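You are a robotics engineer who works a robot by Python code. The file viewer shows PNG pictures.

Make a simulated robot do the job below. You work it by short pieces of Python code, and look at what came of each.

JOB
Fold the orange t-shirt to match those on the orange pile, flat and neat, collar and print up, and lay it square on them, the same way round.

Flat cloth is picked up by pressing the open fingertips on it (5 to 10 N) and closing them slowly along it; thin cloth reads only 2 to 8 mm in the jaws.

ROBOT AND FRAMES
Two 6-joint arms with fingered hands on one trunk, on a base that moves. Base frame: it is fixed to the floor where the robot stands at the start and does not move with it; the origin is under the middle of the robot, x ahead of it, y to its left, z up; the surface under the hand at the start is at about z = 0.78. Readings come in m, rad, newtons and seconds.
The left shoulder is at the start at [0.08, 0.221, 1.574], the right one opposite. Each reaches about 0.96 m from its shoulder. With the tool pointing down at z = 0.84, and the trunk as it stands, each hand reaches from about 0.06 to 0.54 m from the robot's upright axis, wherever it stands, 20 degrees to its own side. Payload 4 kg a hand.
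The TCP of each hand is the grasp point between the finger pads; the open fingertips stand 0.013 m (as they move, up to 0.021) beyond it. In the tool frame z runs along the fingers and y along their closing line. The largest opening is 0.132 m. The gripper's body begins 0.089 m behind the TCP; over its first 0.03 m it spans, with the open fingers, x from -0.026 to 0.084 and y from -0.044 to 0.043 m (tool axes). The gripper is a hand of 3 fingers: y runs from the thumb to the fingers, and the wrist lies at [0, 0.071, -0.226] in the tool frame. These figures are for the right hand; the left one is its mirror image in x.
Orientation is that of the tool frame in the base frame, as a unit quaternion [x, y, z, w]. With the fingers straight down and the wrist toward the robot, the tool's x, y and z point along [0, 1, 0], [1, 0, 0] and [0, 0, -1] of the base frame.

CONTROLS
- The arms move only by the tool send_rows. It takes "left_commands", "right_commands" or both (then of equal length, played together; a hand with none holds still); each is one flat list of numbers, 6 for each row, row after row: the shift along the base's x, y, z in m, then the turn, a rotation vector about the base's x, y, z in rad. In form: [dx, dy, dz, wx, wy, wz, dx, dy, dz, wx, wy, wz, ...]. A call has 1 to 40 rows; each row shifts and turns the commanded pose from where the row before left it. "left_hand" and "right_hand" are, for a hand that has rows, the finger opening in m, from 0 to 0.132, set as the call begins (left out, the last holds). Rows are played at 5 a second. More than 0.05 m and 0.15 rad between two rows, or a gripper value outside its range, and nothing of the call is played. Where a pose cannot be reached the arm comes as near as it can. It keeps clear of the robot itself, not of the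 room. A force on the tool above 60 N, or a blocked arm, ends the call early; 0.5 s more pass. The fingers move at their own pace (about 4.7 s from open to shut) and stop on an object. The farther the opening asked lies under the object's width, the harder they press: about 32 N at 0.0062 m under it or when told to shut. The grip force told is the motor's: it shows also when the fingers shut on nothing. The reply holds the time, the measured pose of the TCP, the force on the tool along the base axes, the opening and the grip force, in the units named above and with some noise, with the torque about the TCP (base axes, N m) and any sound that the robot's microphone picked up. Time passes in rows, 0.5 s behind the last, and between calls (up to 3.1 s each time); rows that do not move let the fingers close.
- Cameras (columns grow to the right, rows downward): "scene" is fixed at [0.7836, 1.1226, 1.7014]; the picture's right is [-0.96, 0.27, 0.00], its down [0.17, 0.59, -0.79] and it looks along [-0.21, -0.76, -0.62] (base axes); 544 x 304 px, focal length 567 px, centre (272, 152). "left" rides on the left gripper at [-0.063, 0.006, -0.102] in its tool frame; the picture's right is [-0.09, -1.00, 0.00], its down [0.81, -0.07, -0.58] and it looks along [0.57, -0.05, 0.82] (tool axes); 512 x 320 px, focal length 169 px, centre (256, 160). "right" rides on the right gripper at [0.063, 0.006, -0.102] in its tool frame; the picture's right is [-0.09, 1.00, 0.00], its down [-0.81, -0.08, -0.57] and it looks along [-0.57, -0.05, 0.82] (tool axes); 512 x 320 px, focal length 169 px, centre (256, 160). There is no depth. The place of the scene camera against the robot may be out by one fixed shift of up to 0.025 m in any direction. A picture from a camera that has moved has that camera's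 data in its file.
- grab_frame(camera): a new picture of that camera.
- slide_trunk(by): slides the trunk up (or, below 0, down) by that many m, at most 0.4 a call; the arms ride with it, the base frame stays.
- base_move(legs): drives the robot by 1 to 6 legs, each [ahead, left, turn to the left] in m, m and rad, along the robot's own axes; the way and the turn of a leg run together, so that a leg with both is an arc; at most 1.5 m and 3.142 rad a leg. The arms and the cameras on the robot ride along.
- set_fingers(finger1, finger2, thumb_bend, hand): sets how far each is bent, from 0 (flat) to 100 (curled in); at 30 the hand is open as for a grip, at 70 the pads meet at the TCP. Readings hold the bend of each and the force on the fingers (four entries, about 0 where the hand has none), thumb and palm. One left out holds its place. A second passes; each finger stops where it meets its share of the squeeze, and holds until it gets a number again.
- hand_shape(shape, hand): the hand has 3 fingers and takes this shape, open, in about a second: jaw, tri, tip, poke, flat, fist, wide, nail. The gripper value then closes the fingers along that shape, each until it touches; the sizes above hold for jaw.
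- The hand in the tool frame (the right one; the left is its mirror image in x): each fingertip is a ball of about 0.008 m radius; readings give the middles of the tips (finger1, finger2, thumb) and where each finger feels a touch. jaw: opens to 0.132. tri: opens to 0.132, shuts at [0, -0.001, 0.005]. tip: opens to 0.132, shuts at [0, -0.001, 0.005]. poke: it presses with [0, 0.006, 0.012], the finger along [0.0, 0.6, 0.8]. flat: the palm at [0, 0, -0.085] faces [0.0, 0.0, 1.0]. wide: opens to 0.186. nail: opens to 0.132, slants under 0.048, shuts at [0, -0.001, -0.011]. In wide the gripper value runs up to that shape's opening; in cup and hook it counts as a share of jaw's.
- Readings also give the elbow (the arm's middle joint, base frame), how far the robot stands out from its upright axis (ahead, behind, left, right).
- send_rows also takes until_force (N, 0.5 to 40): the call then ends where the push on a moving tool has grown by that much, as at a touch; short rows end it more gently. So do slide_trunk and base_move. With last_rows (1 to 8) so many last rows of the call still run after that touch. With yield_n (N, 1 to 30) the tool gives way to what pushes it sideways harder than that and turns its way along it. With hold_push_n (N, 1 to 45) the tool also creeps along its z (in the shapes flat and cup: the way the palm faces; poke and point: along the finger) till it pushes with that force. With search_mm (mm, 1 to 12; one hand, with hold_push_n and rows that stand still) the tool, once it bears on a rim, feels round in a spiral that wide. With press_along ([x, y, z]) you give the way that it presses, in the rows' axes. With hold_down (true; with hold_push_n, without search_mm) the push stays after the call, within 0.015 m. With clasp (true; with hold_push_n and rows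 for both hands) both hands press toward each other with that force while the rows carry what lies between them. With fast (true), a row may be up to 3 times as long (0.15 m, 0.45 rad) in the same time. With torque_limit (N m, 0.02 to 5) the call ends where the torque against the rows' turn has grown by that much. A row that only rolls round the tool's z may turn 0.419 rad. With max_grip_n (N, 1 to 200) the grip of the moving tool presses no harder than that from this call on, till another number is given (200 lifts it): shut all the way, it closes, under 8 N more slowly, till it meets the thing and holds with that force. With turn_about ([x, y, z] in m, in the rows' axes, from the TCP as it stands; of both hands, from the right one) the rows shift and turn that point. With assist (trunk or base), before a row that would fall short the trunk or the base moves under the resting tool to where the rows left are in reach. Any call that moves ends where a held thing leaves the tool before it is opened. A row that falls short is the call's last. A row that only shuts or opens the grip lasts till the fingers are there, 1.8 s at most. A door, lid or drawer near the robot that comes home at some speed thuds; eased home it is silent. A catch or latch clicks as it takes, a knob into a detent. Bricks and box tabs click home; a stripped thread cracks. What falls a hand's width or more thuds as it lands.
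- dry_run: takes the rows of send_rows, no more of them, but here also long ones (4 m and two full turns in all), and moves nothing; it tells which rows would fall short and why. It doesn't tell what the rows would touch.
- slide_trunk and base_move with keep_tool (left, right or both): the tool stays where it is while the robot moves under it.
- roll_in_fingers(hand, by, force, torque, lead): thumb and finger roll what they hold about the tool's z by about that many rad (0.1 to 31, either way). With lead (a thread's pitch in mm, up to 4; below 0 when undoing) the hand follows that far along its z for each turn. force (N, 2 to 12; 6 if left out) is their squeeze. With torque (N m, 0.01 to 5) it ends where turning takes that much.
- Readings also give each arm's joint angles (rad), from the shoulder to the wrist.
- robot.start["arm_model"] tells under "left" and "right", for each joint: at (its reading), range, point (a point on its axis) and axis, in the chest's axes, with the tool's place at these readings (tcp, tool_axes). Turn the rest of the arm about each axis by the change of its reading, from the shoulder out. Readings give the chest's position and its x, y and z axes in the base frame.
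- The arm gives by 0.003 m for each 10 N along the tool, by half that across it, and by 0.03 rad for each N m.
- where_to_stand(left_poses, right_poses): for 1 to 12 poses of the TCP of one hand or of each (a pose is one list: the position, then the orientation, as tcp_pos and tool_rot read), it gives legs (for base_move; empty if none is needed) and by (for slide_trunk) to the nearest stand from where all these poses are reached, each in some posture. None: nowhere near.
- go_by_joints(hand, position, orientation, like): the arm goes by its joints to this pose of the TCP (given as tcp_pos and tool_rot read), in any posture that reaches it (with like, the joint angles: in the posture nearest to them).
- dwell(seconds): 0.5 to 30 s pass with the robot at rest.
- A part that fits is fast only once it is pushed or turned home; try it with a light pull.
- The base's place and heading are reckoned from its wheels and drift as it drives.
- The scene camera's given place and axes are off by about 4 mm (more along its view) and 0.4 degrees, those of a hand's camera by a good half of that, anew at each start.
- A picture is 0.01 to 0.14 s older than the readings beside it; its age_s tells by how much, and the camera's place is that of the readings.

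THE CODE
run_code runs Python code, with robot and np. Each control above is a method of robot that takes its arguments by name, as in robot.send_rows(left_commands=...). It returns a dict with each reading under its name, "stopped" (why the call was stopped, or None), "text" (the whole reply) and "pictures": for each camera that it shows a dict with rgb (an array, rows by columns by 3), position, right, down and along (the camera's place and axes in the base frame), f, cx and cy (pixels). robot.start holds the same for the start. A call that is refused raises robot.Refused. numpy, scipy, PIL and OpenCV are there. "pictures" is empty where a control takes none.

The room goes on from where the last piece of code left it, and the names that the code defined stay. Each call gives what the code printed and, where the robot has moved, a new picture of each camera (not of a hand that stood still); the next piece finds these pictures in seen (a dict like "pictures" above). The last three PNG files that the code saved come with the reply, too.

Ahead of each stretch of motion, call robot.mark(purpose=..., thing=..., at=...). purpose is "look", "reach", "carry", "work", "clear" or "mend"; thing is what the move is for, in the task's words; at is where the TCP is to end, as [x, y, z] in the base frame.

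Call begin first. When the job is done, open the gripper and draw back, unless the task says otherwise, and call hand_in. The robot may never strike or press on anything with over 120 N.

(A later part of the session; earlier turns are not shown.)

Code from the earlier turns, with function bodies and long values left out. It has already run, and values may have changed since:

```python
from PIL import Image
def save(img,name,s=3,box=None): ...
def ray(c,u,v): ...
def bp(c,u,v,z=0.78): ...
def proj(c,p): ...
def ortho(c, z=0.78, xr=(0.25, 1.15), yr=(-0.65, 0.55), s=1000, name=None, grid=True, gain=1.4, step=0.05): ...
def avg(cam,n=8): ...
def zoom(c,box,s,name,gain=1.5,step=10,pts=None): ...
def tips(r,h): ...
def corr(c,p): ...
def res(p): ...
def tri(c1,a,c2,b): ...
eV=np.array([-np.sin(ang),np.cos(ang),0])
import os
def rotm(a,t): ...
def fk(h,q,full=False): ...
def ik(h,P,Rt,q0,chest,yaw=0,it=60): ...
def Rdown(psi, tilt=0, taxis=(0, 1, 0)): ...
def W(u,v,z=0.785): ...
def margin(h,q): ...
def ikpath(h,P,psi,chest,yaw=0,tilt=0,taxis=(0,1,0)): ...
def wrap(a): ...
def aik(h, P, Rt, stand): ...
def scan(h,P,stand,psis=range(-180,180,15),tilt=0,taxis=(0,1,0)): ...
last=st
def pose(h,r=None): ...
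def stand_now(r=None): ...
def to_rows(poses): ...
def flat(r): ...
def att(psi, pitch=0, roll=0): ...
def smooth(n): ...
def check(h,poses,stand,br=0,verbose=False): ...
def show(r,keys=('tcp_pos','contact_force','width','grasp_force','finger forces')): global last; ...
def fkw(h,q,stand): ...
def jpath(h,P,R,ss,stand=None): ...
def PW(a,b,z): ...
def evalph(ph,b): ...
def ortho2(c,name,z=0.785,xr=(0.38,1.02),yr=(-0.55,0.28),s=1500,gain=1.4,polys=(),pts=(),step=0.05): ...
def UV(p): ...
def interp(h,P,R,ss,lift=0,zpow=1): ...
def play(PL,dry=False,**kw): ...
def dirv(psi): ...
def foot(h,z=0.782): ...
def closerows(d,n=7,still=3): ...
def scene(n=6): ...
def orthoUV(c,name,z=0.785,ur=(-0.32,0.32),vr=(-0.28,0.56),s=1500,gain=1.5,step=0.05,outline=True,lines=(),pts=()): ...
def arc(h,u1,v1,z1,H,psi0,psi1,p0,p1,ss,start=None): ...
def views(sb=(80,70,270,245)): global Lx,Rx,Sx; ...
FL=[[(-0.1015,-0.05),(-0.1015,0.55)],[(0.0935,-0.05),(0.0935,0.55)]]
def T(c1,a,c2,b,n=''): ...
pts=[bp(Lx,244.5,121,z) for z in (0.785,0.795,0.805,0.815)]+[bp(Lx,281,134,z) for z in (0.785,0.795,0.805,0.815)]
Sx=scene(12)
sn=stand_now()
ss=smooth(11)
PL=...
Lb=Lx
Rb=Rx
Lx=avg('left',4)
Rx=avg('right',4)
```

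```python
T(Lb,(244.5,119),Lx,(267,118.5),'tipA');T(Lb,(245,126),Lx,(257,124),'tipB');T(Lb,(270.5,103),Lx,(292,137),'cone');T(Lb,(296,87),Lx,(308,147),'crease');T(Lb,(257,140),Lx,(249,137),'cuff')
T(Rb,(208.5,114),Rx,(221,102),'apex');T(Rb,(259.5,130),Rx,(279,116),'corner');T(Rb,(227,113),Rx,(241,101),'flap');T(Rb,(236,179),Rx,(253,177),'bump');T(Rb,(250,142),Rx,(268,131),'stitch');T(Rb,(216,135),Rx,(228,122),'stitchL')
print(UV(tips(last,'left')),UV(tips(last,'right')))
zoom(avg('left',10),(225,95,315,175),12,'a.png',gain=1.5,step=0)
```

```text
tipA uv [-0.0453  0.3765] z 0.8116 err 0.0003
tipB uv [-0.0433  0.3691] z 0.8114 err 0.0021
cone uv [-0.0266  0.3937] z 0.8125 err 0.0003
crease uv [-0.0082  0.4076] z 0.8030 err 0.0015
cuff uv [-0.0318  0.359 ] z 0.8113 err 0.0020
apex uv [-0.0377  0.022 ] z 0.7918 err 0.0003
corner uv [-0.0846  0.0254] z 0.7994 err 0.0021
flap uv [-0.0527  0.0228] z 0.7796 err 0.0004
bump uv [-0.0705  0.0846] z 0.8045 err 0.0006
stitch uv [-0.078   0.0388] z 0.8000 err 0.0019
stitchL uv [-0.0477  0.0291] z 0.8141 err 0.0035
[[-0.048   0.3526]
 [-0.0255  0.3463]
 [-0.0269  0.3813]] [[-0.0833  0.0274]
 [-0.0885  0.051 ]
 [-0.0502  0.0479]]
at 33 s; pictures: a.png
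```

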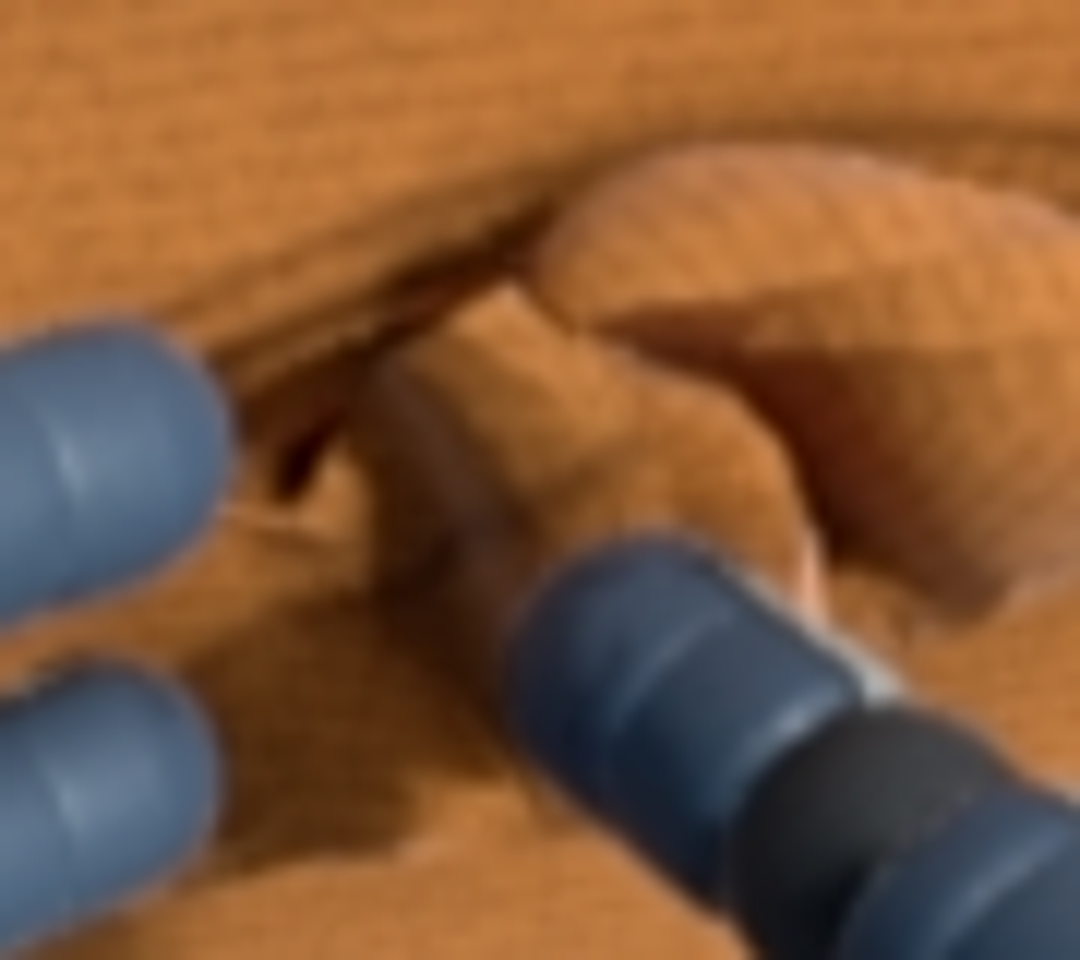

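```python
ss=smooth(4)
PL={'left':interp('left',W(-0.035,0.369,0.808),att(-103,1.5),ss),'right':interp('right',W(-0.069,0.043,0.8045),att(-164,1),ss)}
r=play(PL)
Lb=avg('left',3);Rb=avg('right',3)
r=show(robot.send_rows(left_commands=[0]*30,right_commands=[0]*30,left_hand=0,right_hand=0))
Lx=avg('left',4);Rx=avg('right',4)
def pair(c1,c2,box,s,name,gain):
    zoom(c1,box,s,'t1.png',gain=gain,step=0);zoom(c2,box,s,'t2.png',gain=gain,step=0)
    a,b=Image.open('t1.png'),Image.open('t2.png');I=Image.new('RGB',(a.width*2+10,a.height));I.paste(a,(0,0));I.paste(b,(a.width+10,0));I.save(name);os.remove('t1.png');os.remove('t2.png')
pair(Lb,Lx,(200,80,330,200),6,'a.png',1.5);pair(Rb,Rx,(195,70,325,210),6,'b.png',2.6)
```

```text
t 34.7 stopped: None | base [0.2243, -0.0563, -0.193] chest [0.2242, -0.0566, 1.4004]
   left tcp_pos=[0.6789, 0.0714, 0.8087] contact_force=[-0.3, -0.1, 1.1] width=0.0168 grasp_force=0.1 finger forces=[0.0, 0.1, 0.0, 0.0, 0.0, 0.0]
   right tcp_pos=[0.6652, -0.2558, 0.8046] contact_force=[0.1, -0.1, 0.2] width=0.0202 grasp_force=0.0 finger forces=[0.0, 0.0, 0.0, 0.1, 0.1, 0.0]
t 37.0 stopped: None | base [0.2243, -0.0563, -0.193] chest [0.2242, -0.0566, 1.4003]
   left tcp_pos=[0.6787, 0.0715, 0.8085] contact_force=[-0.3, -0.4, 0.8] width=0.0 grasp_force=31.9 finger forces=[0.0, 0.0, 0.0, 0.0, 0.0, 0.1]
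   right tcp_pos=[0.6654, -0.2558, 0.8046] contact_force=[0.1, 0.2, 0.8] width=0.0 grasp_force=32.6 finger forces=[0.1, 0.0, 0.0, 0.0, 0.1, 0.1]
at 37 s; pictures: scene, right, left, a.png, b.png
```

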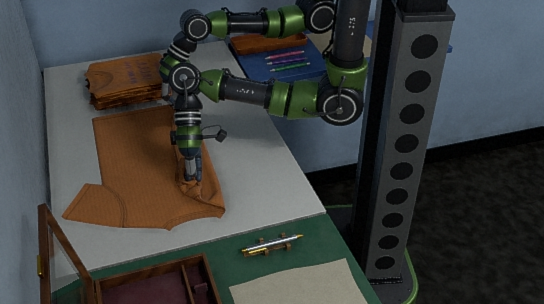

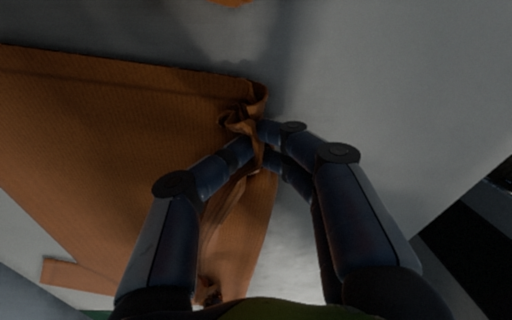

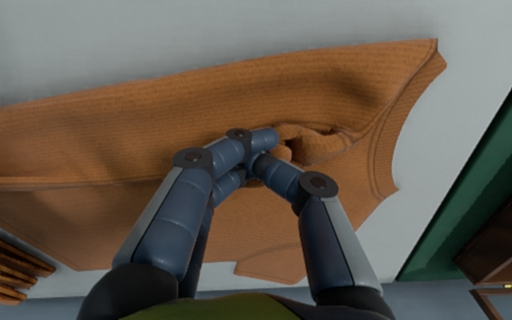

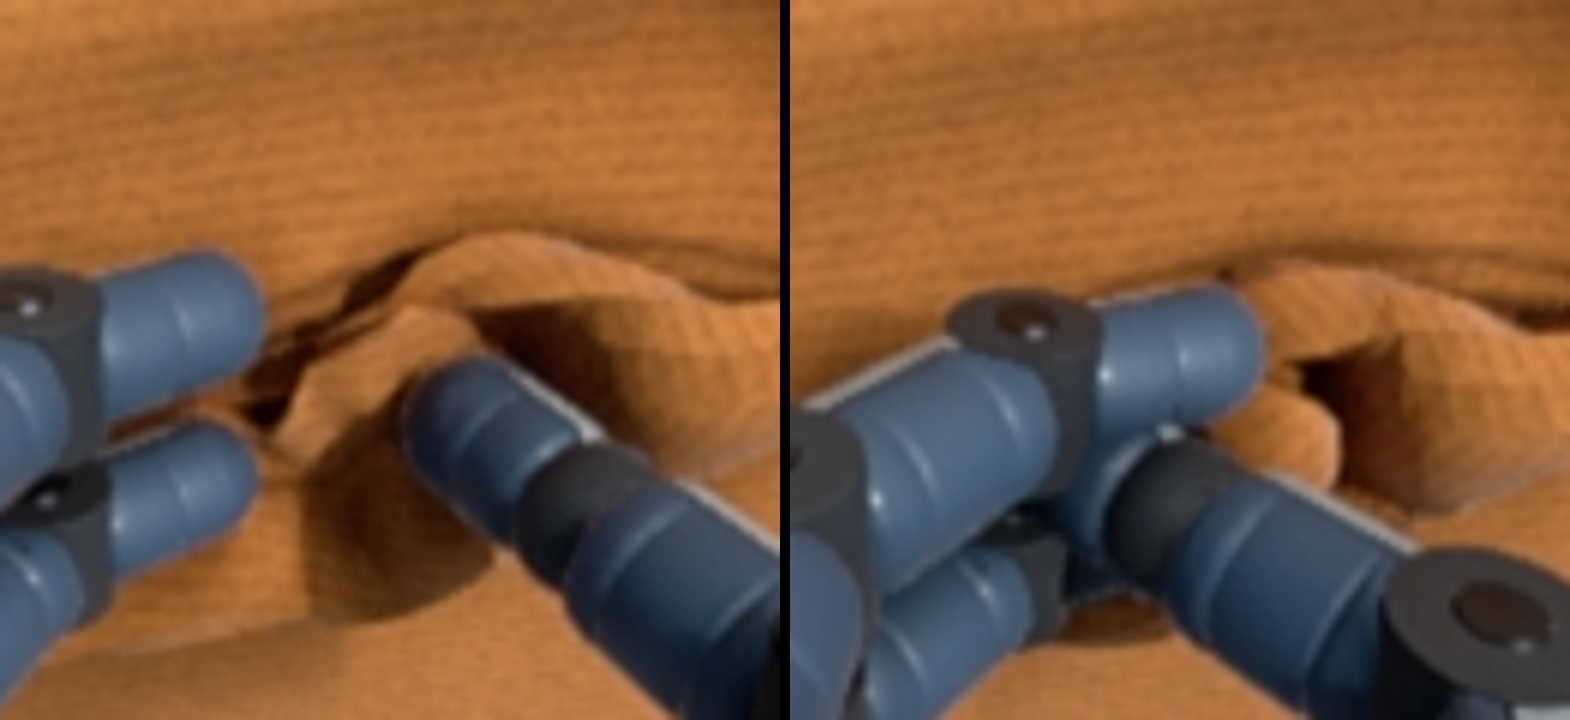

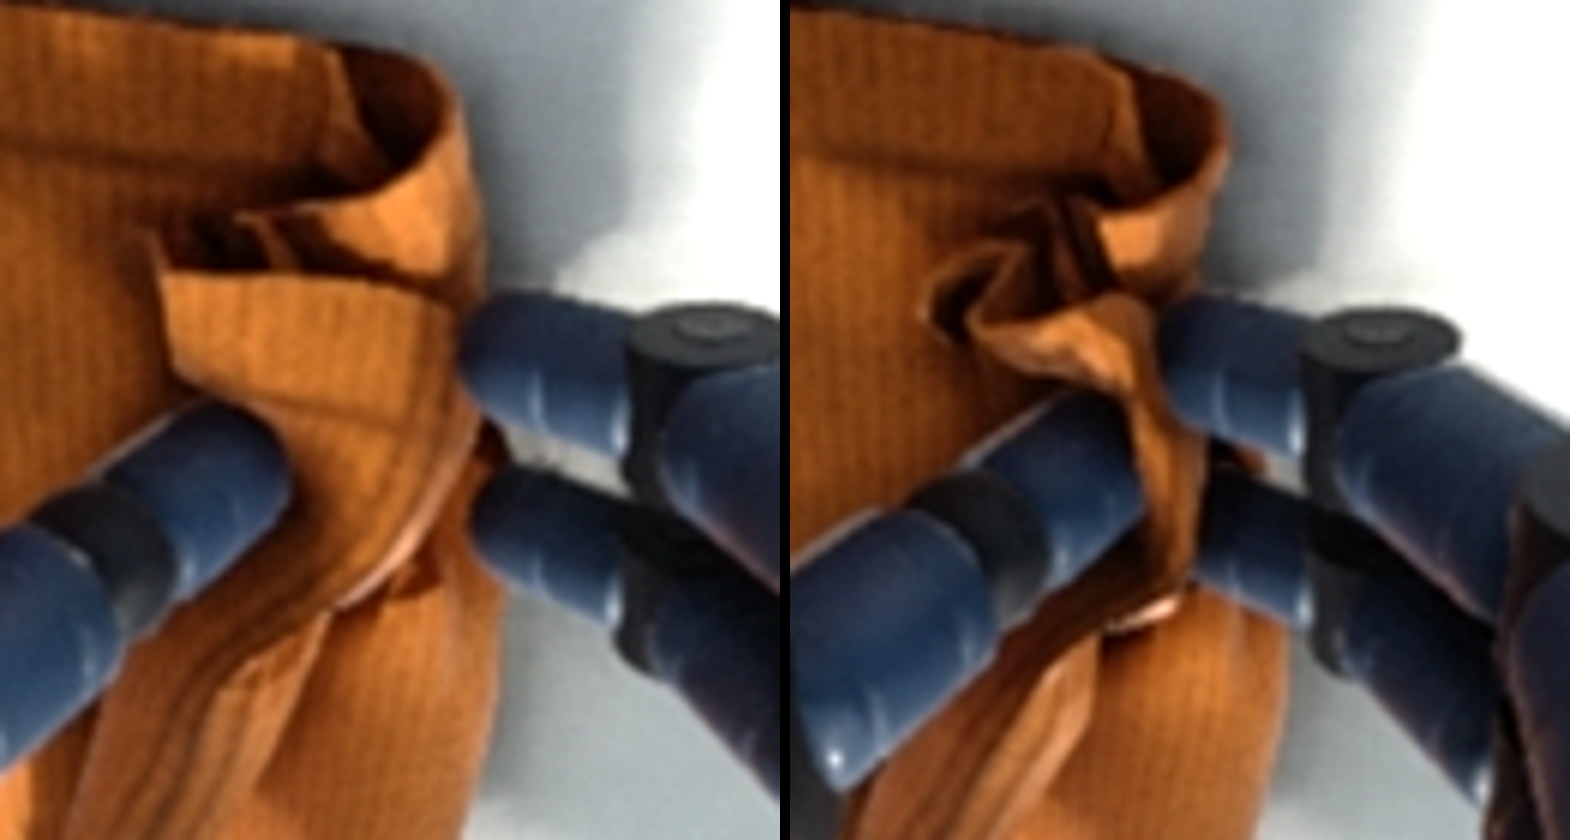

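```python
ss=smooth(6)
PL={'left':interp('left',W(-0.035,0.366,0.832),att(-103,1.5),ss)}
r=play(PL,left_hand=0.034)
Lx=avg('left',6);Sx=scene(8)
zoom(Lx,(200,70,350,190),8,'a.png',gain=1.5)
zoom(Sx,(165,150,230,225),14,'b.png',gain=1.8)
```

```text
t 38.7 stopped: None | base [0.2243, -0.0563, -0.193] chest [0.2242, -0.0566, 1.4003]
   left tcp_pos=[0.6787, 0.0677, 0.8314] contact_force=[-0.8, 0.1, -0.8] width=0.0334 grasp_force=0.0 finger forces=[0.0, 0.1, 0.0, 0.0, 0.0, 0.0]
   right tcp_pos=[0.6654, -0.2559, 0.8046] contact_force=[0.1, 0.2, 1.1] width=0.0 grasp_force=31.7 finger forces=[0.0, 0.1, 0.0, 0.0, 0.1, 0.0]
at 39 s; pictures: scene, left, a.png, b.png
```

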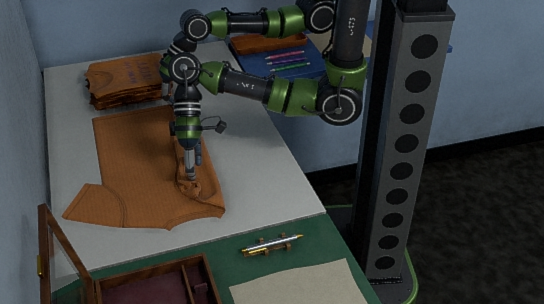

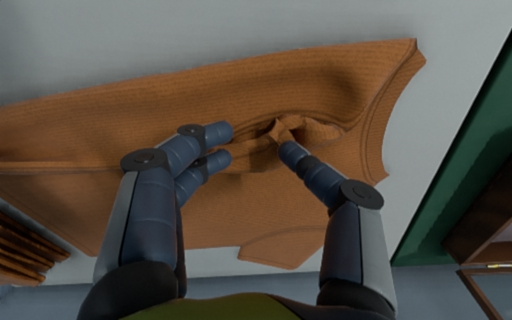

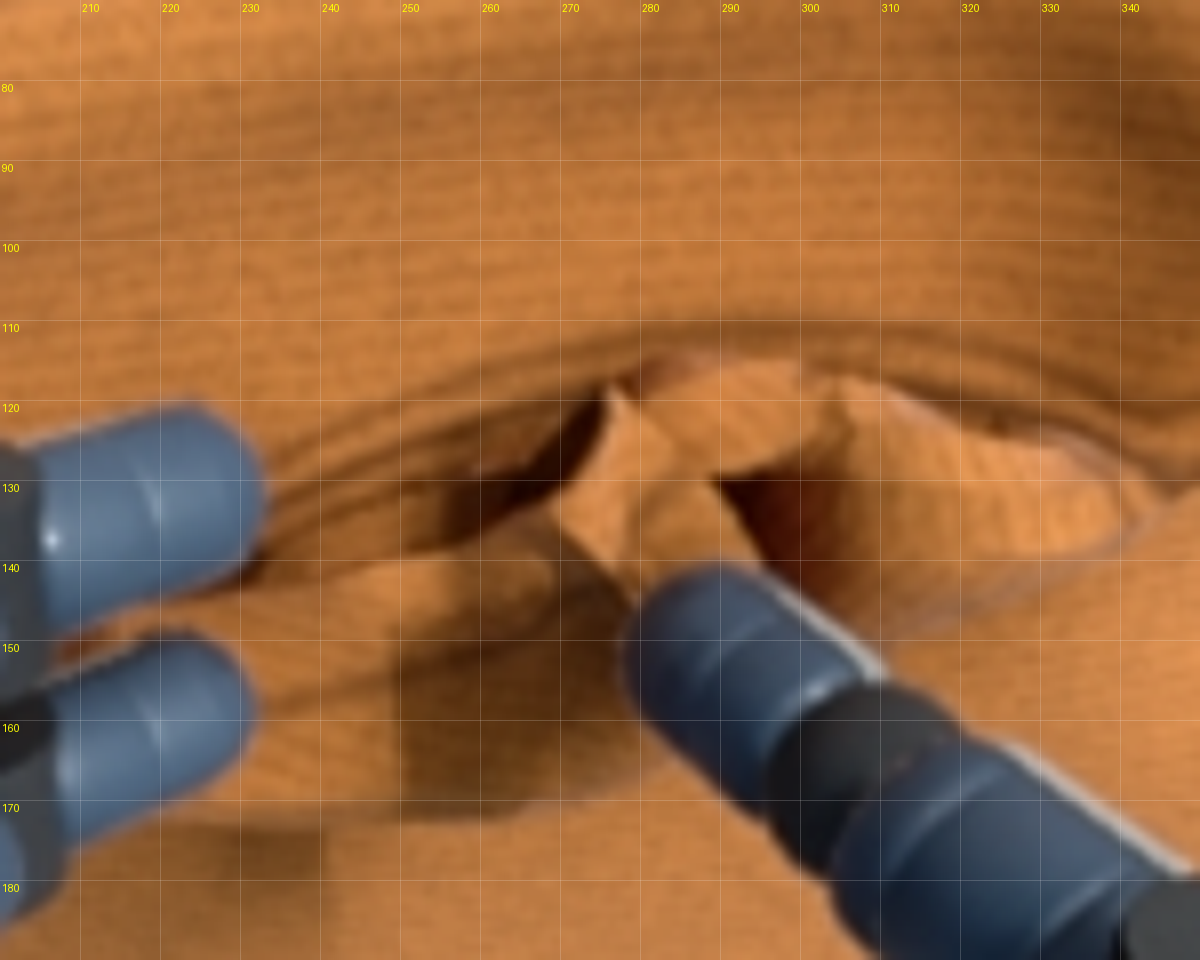

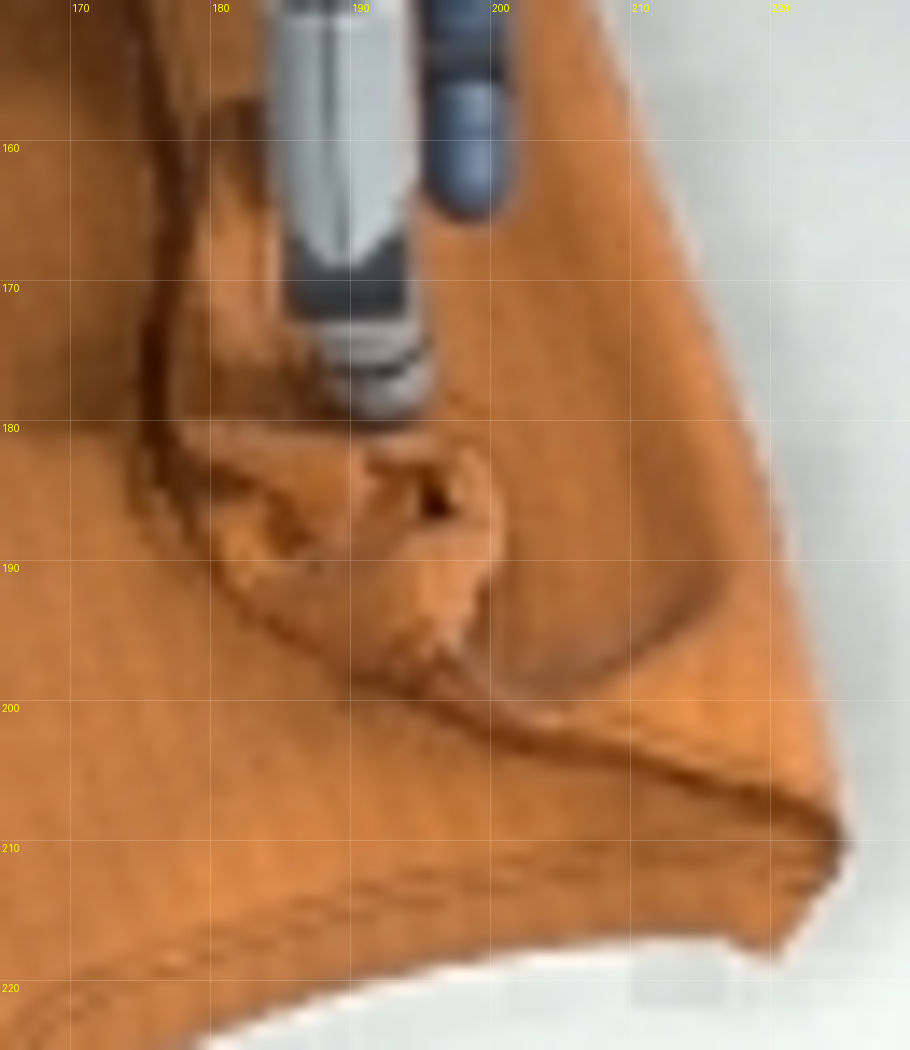

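```python
T(Lx,(276.5,118),Sx,(198.5,182),'tip');T(Lx,(289,130),Sx,(195,185),'hole');
for z in (0.795,0.803,0.81):
    print(z,[UV(bp(Lx,*p,z)) for p in [(276.5,118),(268.5,133),(279,146),(290,131),(256,138),(232,142),(262,172)]])
Rx=avg('right',12);zoom(Rx,(170,260,260,310),14,'a.png',gain=2,pts=[bp(Lx,276.5,118,z) for z in (0.785,0.795,0.805,0.815)])
```

```text
tip uv [-0.0429  0.3836] z 0.8012 err 0.0030
hole uv [-0.0318  0.3927] z 0.8027 err 0.0018
0.795 [array([-0.0419,  0.3843]), array([-0.0292,  0.3756]), array([-0.0142,  0.3833]), array([-0.0278,  0.3946]), array([-0.0262,  0.3636]), array([-0.026 ,  0.3408]), array([0.0142, 0.3623])]
0.803 [array([-0.045 ,  0.3841]), array([-0.0331,  0.3759]), array([-0.019 ,  0.3832]), array([-0.0318,  0.3938]), array([-0.0303,  0.3646]), array([-0.0301,  0.3431]), array([0.0077, 0.3634])]
0.81 [array([-0.0478,  0.384 ]), array([-0.0366,  0.3762]), array([-0.0232,  0.3831]), array([-0.0353,  0.3932]), array([-0.0339,  0.3655]), array([-0.0337,  0.3451]), array([0.0021, 0.3643])]
at 39 s; pictures: a.png
```

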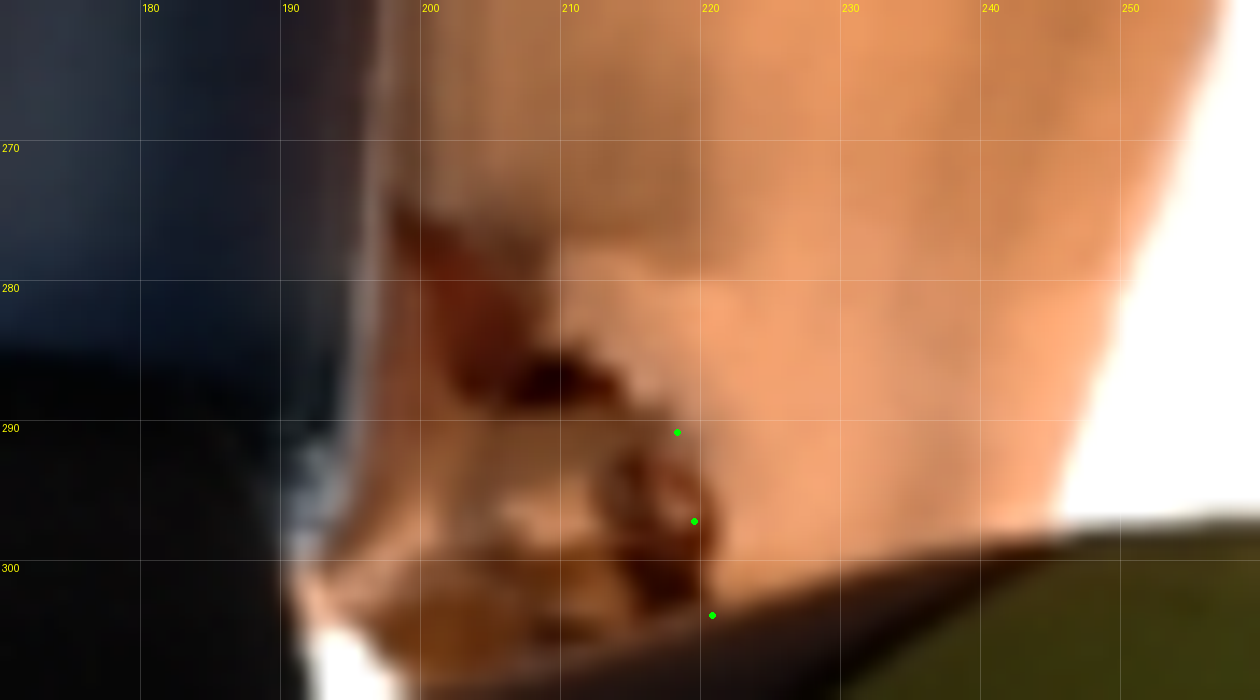

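```python
psiL=-110
Pth=W(-0.021,0.396,0.804);Pt=Pth+dirv(psiL)*0.0205
PL={'left':interp('left',Pt,att(psiL,1.5),smooth(6),zpow=2)}
r=play(PL,left_hand=0.024)
Lb=avg('left',3)
r=show(robot.send_rows(left_commands=flat(closerows(-dirv(psiL)*0.008,4,1)),left_hand=0))
Lx=avg('left',4)
pair(Lb,Lx,(200,80,330,200),6,'a.png',1.5);print(r['left_fingertips'])
```

```text
t 40.3 stopped: None | base [0.2243, -0.0563, -0.193] chest [0.224, -0.0566, 1.4004]
   left tcp_pos=[0.6831, 0.0797, 0.805] contact_force=[-0.4, 0.4, 0.9] width=0.0239 grasp_force=0.1 finger forces=[0.0, 0.0, 0.1, 0.0, 0.0, 0.0]
   right tcp_pos=[0.6652, -0.2558, 0.8046] contact_force=[0.0, 0.2, 0.9] width=0.0 grasp_force=32.0 finger forces=[0.1, 0.0, 0.0, 0.0, 0.0, 0.0]
t 41.8 stopped: None | base [0.2243, -0.0563, -0.193] chest [0.224, -0.0566, 1.4004]
   left tcp_pos=[0.6861, 0.0874, 0.8046] contact_force=[0.4, -0.6, 1.8] width=0.0 grasp_force=0.9 finger forces=[0.0, 0.0, 0.0, 0.0, 0.0, 0.0]
   right tcp_pos=[0.6652, -0.2558, 0.8046] contact_force=[0.3, 0.1, 0.7] width=0.0 grasp_force=32.6 finger forces=[0.0, 0.0, 0.1, 0.0, 0.0, 0.1]
[[-0.0118, 0.0077, 0.0059], [0.0117, 0.0068, 0.0072], [-0.0004, -0.0093, 0.0054]]
at 42 s; pictures: scene, left, a.png
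```

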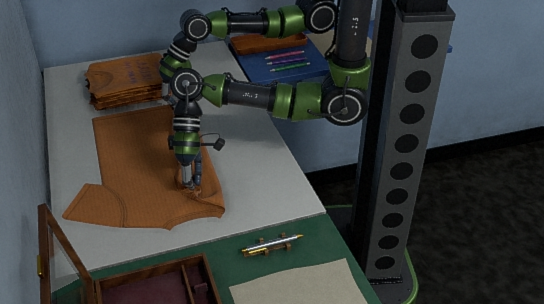

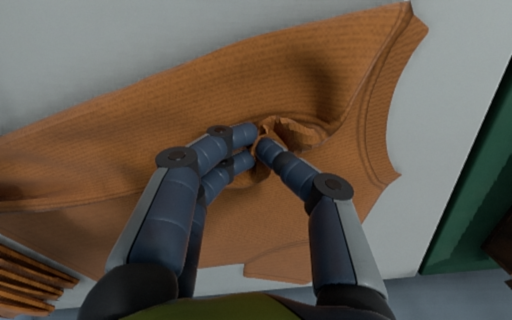

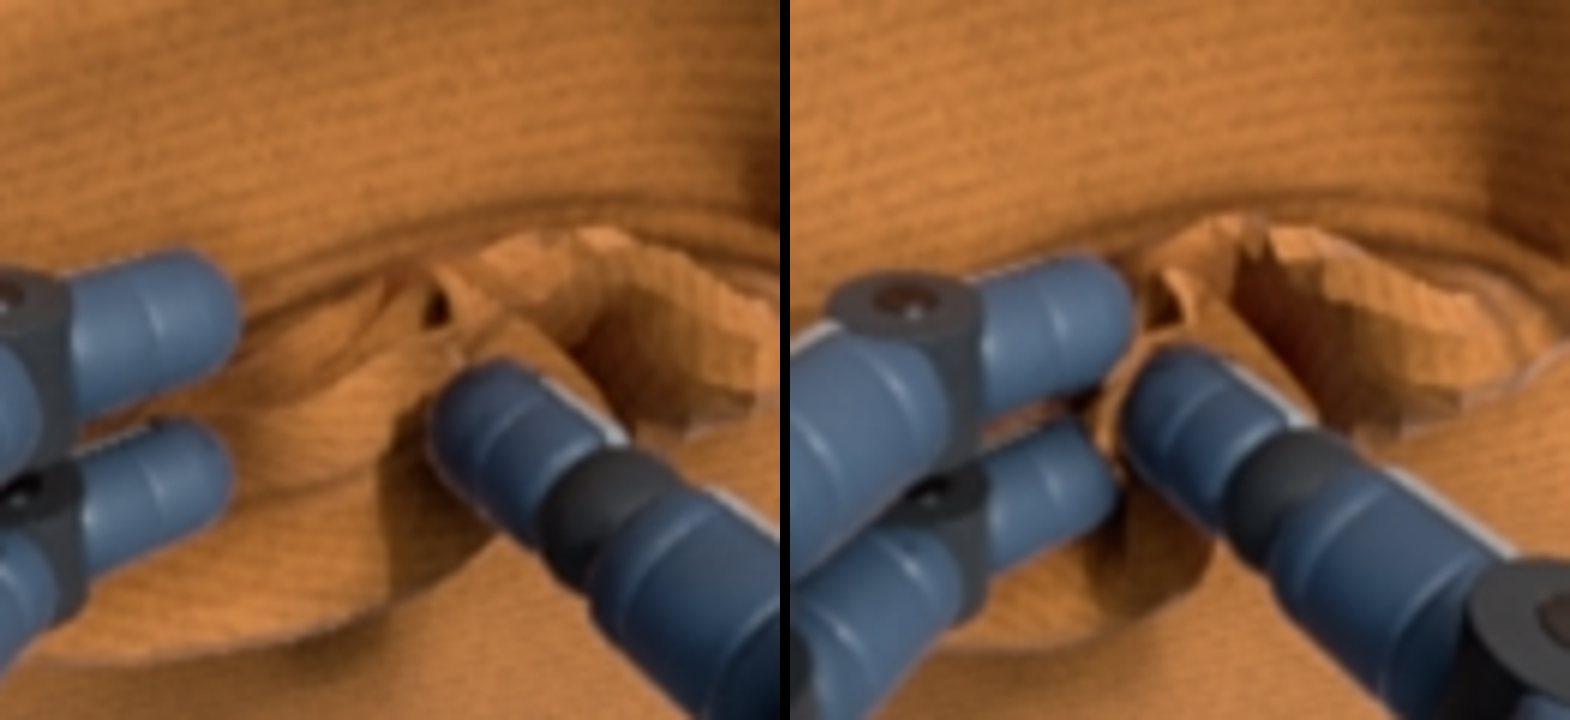

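```python
from scipy.interpolate import PchipInterpolator
def spline(h,keys,n,ease=True,start=None):
    # keys: (t,u,v,z,psi,pitch,roll); first key is taken from the present pose
    P0_,R0_=start or pose(h)
    K=np.array(keys,float); K[0,1:3]=UV(P0_);K[0,3]=P0_[2]
    f=PchipInterpolator(K[:,0],K[:,1:]); ss=smooth(n) if ease else np.linspace(0,1,n+1)
    out=[(W(*k[:3]),att(*k[3:])) for k in f(ss)]; out[0]=(P0_,R0_); return out
robot.mark(purpose='work',thing='orange t-shirt, lay the near side flat',at=[float(x) for x in W(0.03,0.365,0.812)])
PL={'left':spline('left',[(0,0,0,0,-110,1.5,0),(0.3,-0.028,0.380,0.845,-118,1.5,0),(1,-0.108,0.366,0.935,-138,0,0)],13),
    'right':spline('right',[(0,0,0,0,-164,1,0),(0.3,-0.072,0.039,0.820,-164,1,0),(1,-0.110,0.030,0.846,-163,1,0)],13)}
for h in PL: PL[h]=PL[h][:1]+PL[h]; check(h,PL[h],stand_now())
r=play(PL)
views()
```

```text
left margins 0.32 0.32 0.32 0.31 0.31 0.31 0.30 0.30 0.29 0.28 0.26 0.25 0.24 0.23 0.20 | max step 0.06 | max D 0.500 | min elbow z 1.02
right margins 0.16 0.16 0.15 0.15 0.15 0.15 0.15 0.16 0.16 0.17 0.17 0.18 0.19 0.19 0.20 | max step 0.02 | max D 0.500 | min elbow z 1.02
t 45.5 stopped: None | base [0.2243, -0.0563, -0.193] chest [0.2238, -0.0565, 1.4003]
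   left tcp_pos=[0.6064, 0.0631, 0.9345] contact_force=[-0.1, 0.1, -0.1] width=0.0 grasp_force=31.2 finger forces=[0.0, 0.0, 0.0, 0.1, 0.1, 0.1]
   right tcp_pos=[0.6246, -0.2724, 0.8457] contact_force=[0.5, 0.0, 0.2] width=0.0 grasp_force=32.3 finger forces=[0.1, 0.0, 0.1, 0.1, 0.0, 0.0]
at 46 s; pictures: scene, right, left, a.png, b.png, c.png
```

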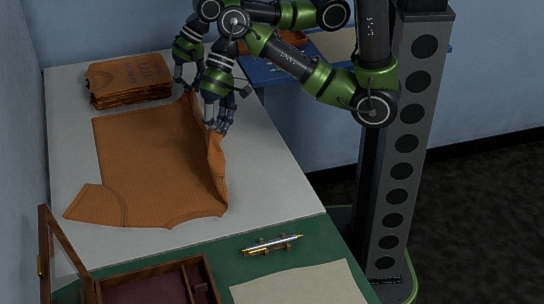

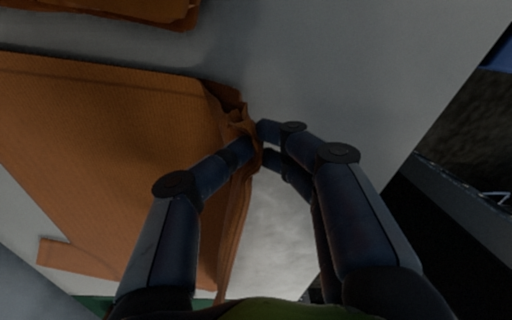

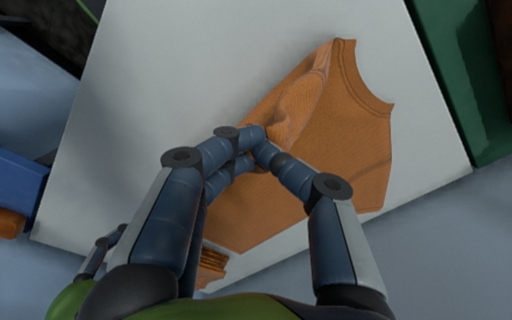

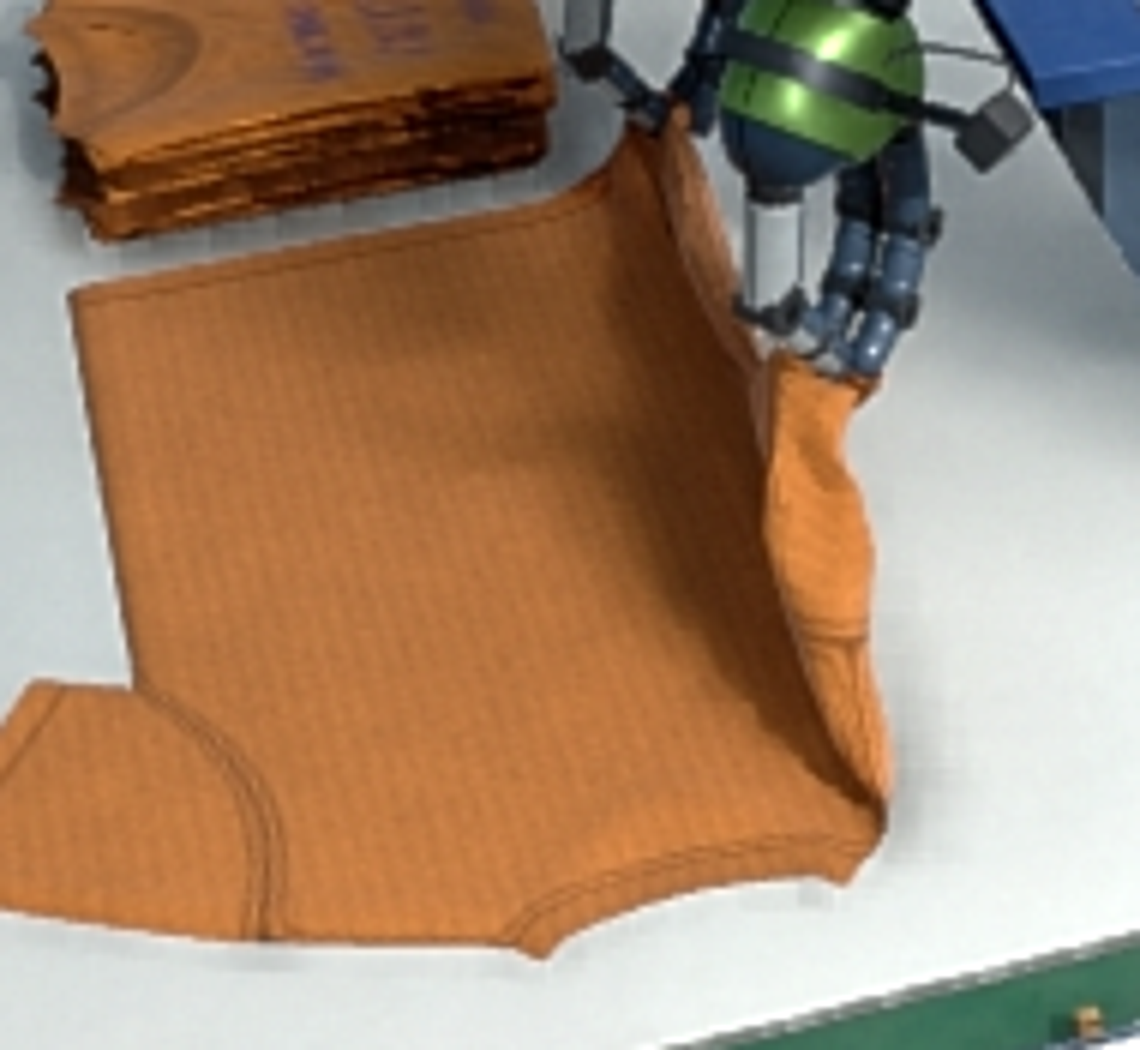

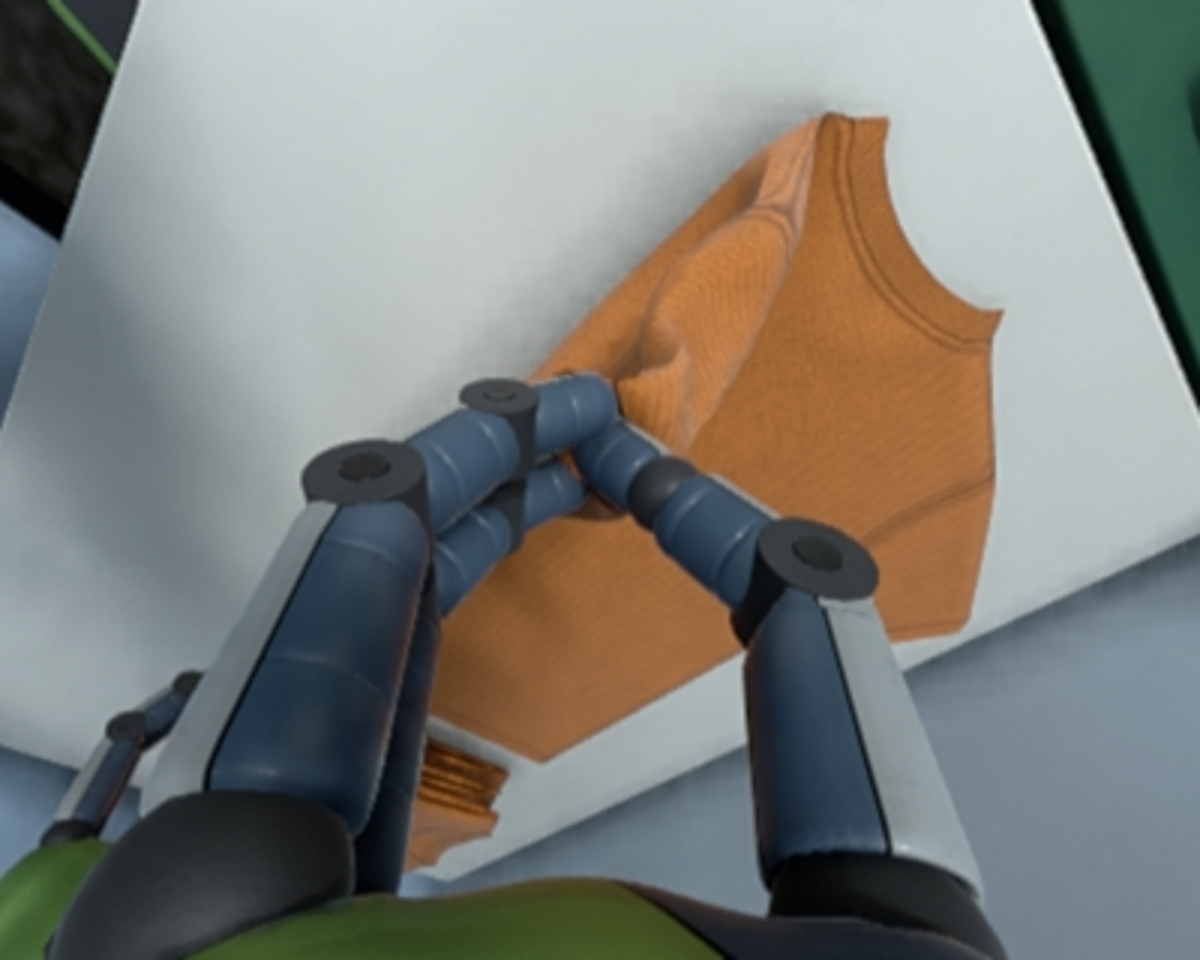

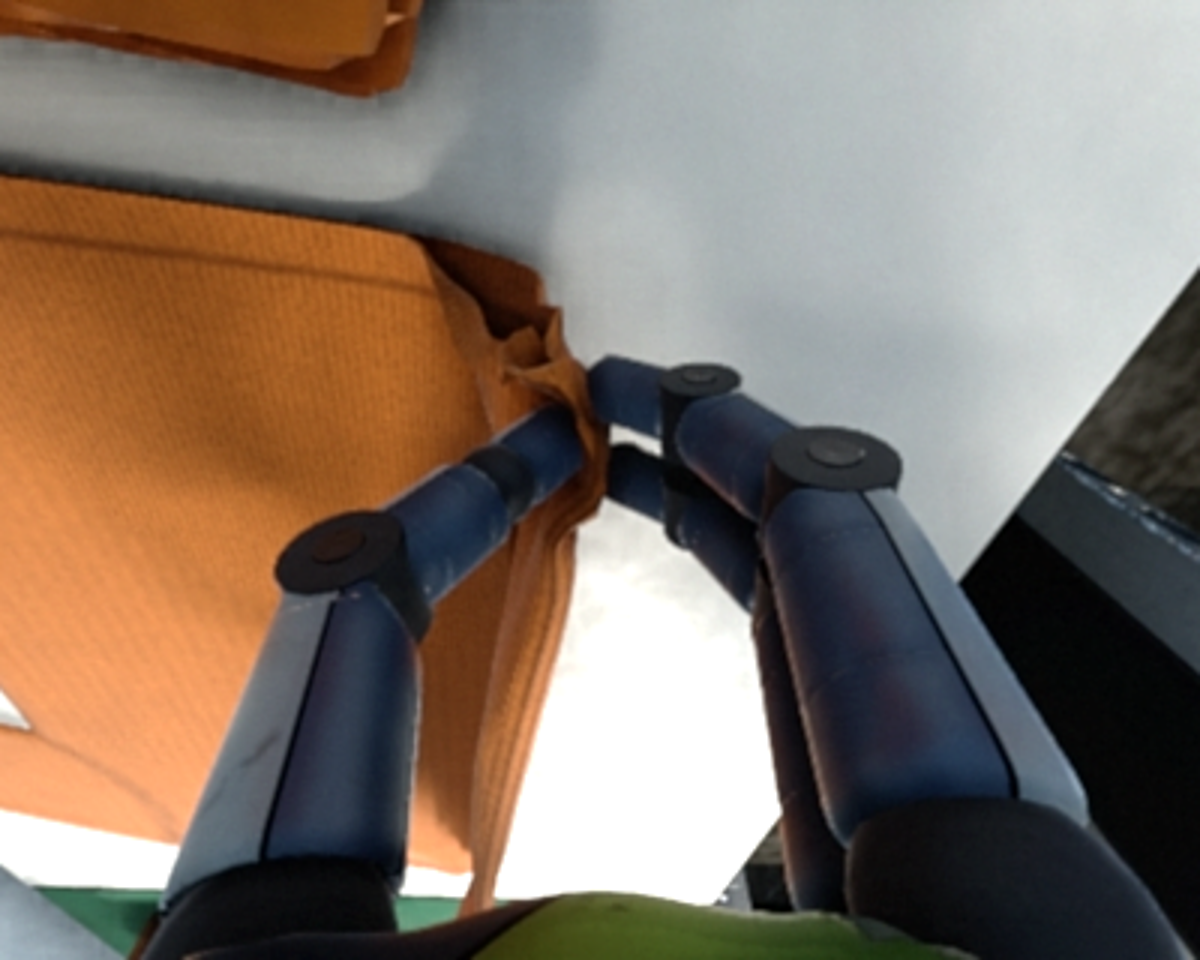

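```python
orthoUV(Sx,'a.png',z=0.785,lines=FL,ur=(-0.2,0.3),vr=(-0.1,0.56),s=1800)
orthoUV(Lx,'b.png',z=0.788,lines=FL,ur=(-0.2,0.3),vr=(0,0.56),s=1800,gain=1.3)
orthoUV(Rx,'c.png',z=0.788,lines=FL,ur=(-0.2,0.2),vr=(-0.1,0.5),s=1800,gain=2.2)
```

```text
at 46 s; pictures: a.png, b.png, c.png
```

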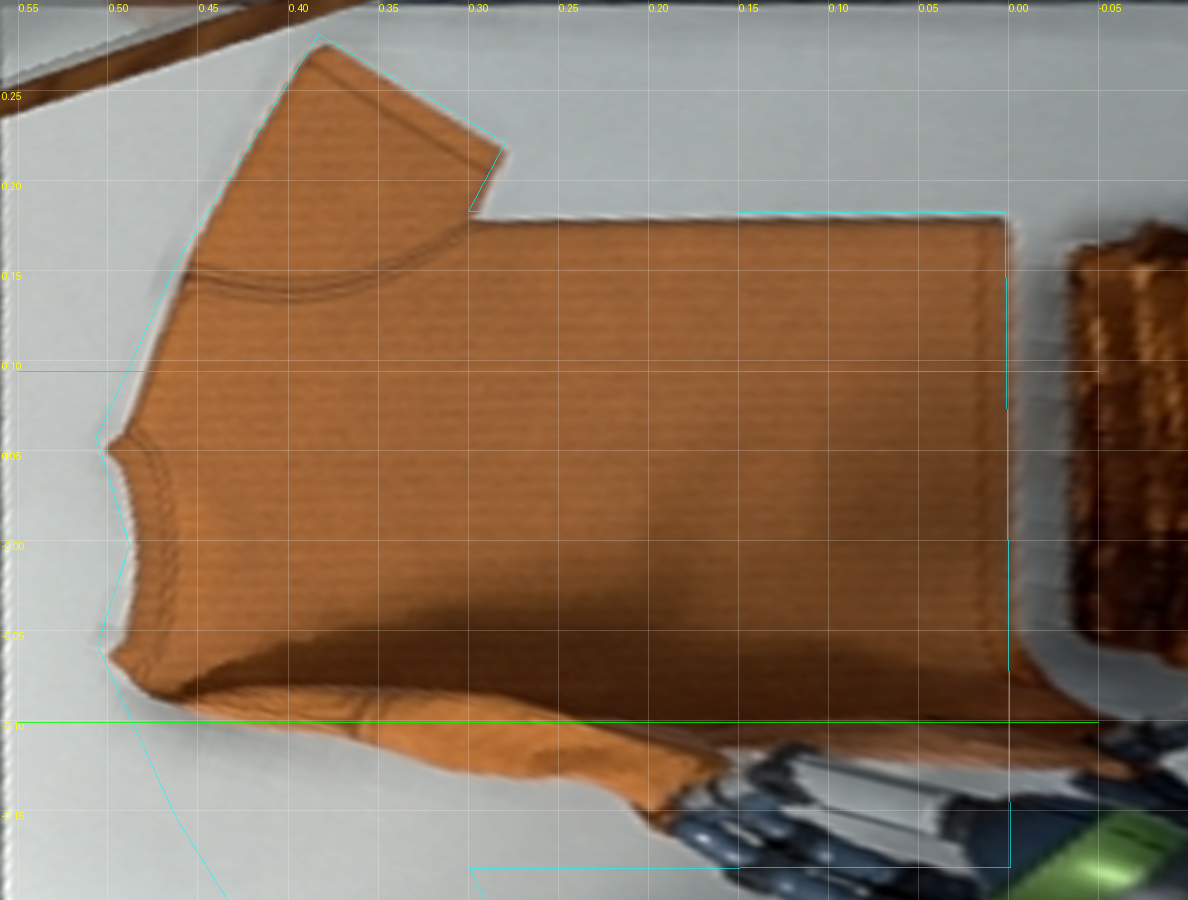

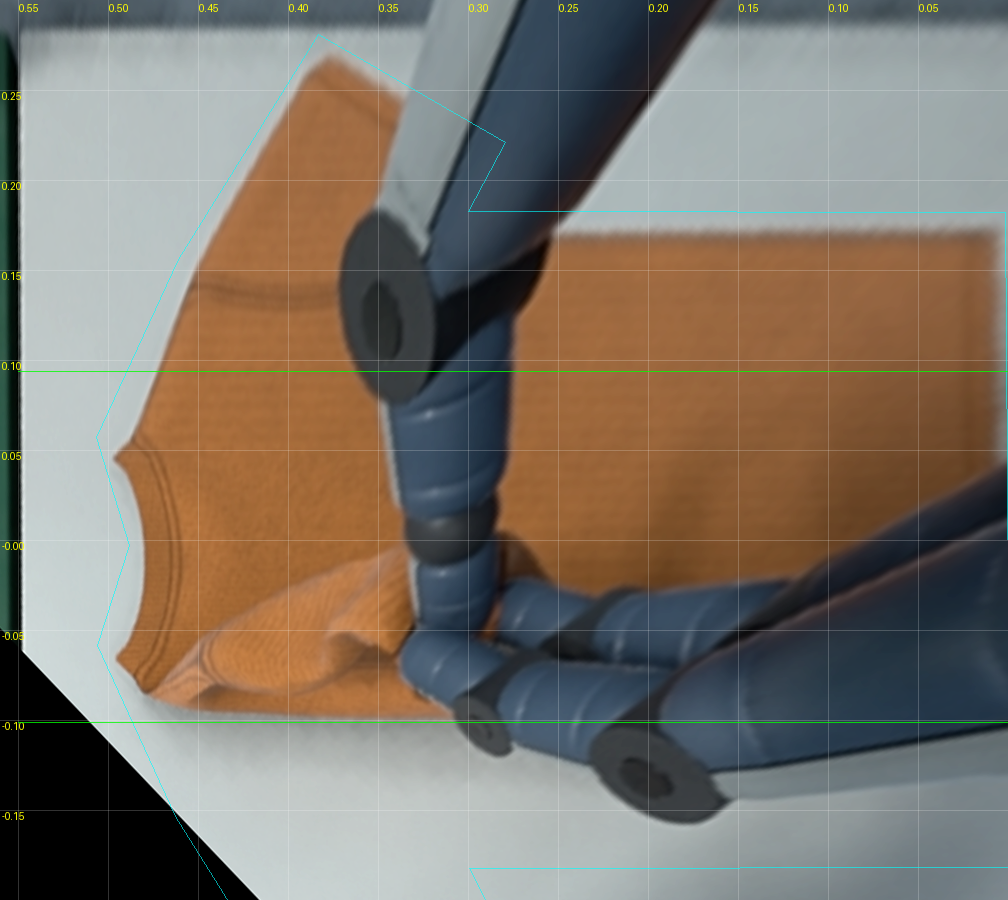

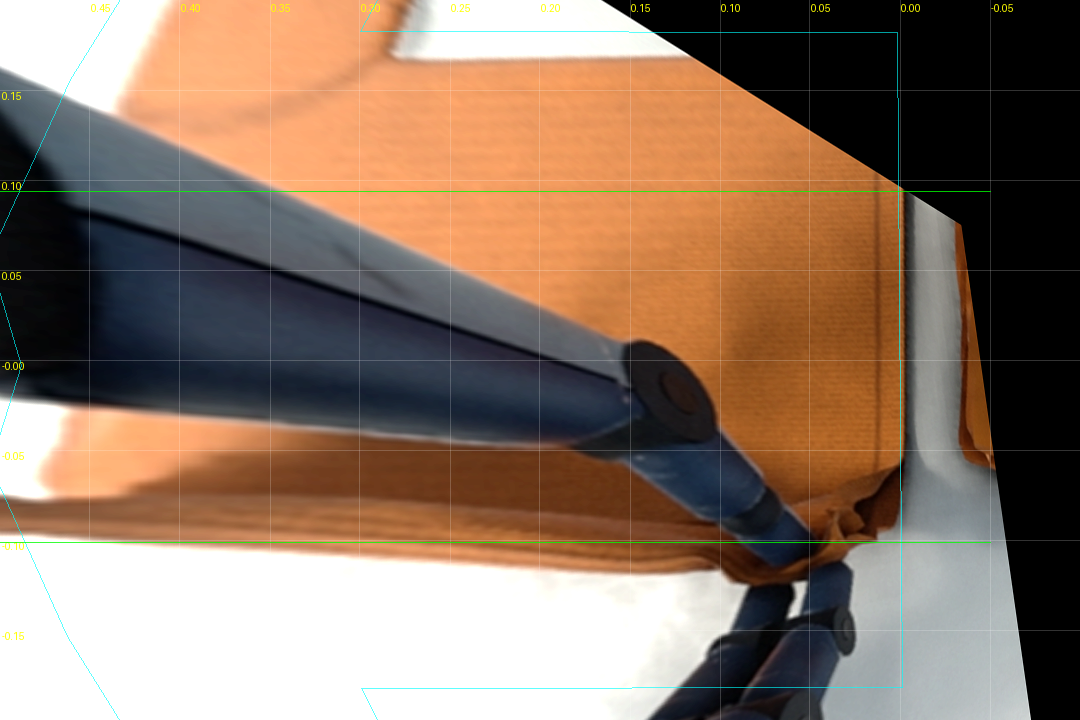

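```python
def tilted(path,axis,a0,a1):
    n=len(path)-1; ss=smooth(n)
    return [path[0]]+[(p,rotm(axis,np.radians(a0+(a1-a0)*s))@R) for (p,R),s in zip(path[1:],ss[1:])]
PL={'left':tilted(spline('left',[(0,0,0,0,-138,0,0),(0.2,-0.102,0.370,0.912,-138,0,0),(0.6,-0.050,0.373,0.858,-139,0,0),(1,0.012,0.374,0.812,-140,0,0)],14),eV,0,25),
    'right':spline('right',[(0,0,0,0,-163,1,0),(0.2,-0.109,0.031,0.836,-163,5,0),(0.6,-0.097,0.032,0.820,-162,12,0),(1,-0.077,0.032,0.807,-161,20,0)],14)}
for h in PL: check(h,PL[h],stand_now())
print(PL['left'][-1][1][:,2])
r=play(PL)
Sx=scene();Lx=avg('left',4);Rx=avg('right',4)
orthoUV(Sx,'a.png',z=0.787,lines=FL,ur=(-0.2,0.3),vr=(-0.1,0.56),s=1800)
orthoUV(Lx,'b.png',z=0.788,lines=FL,ur=(-0.2,0.2),vr=(0,0.56),s=1800,gain=1.3)
orthoUV(Rx,'c.png',z=0.788,lines=FL,ur=(-0.2,0.2),vr=(-0.1,0.5),s=1800,gain=2.2)
```

```text
left margins 0.20 0.21 0.22 0.23 0.23 0.24 0.25 0.27 0.28 0.29 0.30 0.31 0.32 0.33 0.34 | max step 0.08 | max D 0.566 | min elbow z 1.02
right margins 0.19 0.19 0.18 0.17 0.17 0.16 0.16 0.16 0.15 0.15 0.15 0.15 0.14 0.14 0.14 | max step 0.04 | max D 0.539 | min elbow z 1.02
[-0.4218 -0.0257 -0.9063]
t 49.2 stopped: None | base [0.2243, -0.0563, -0.193] chest [0.2249, -0.0566, 1.4003]
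   left tcp_pos=[0.7246, 0.079, 0.8122] contact_force=[-1.2, -0.1, -0.2] width=0.0 grasp_force=32.0 finger forces=[0.0, 0.0, 0.1, 0.1, 0.0, 0.0]
   right tcp_pos=[0.6566, -0.268, 0.8073] contact_force=[0.6, 0.0, 1.9] width=0.0 grasp_force=31.8 finger forces=[0.0, 0.0, 0.0, 0.0, 0.0, 0.0]
at 49 s; pictures: scene, right, left, a.png, b.png, c.png
```

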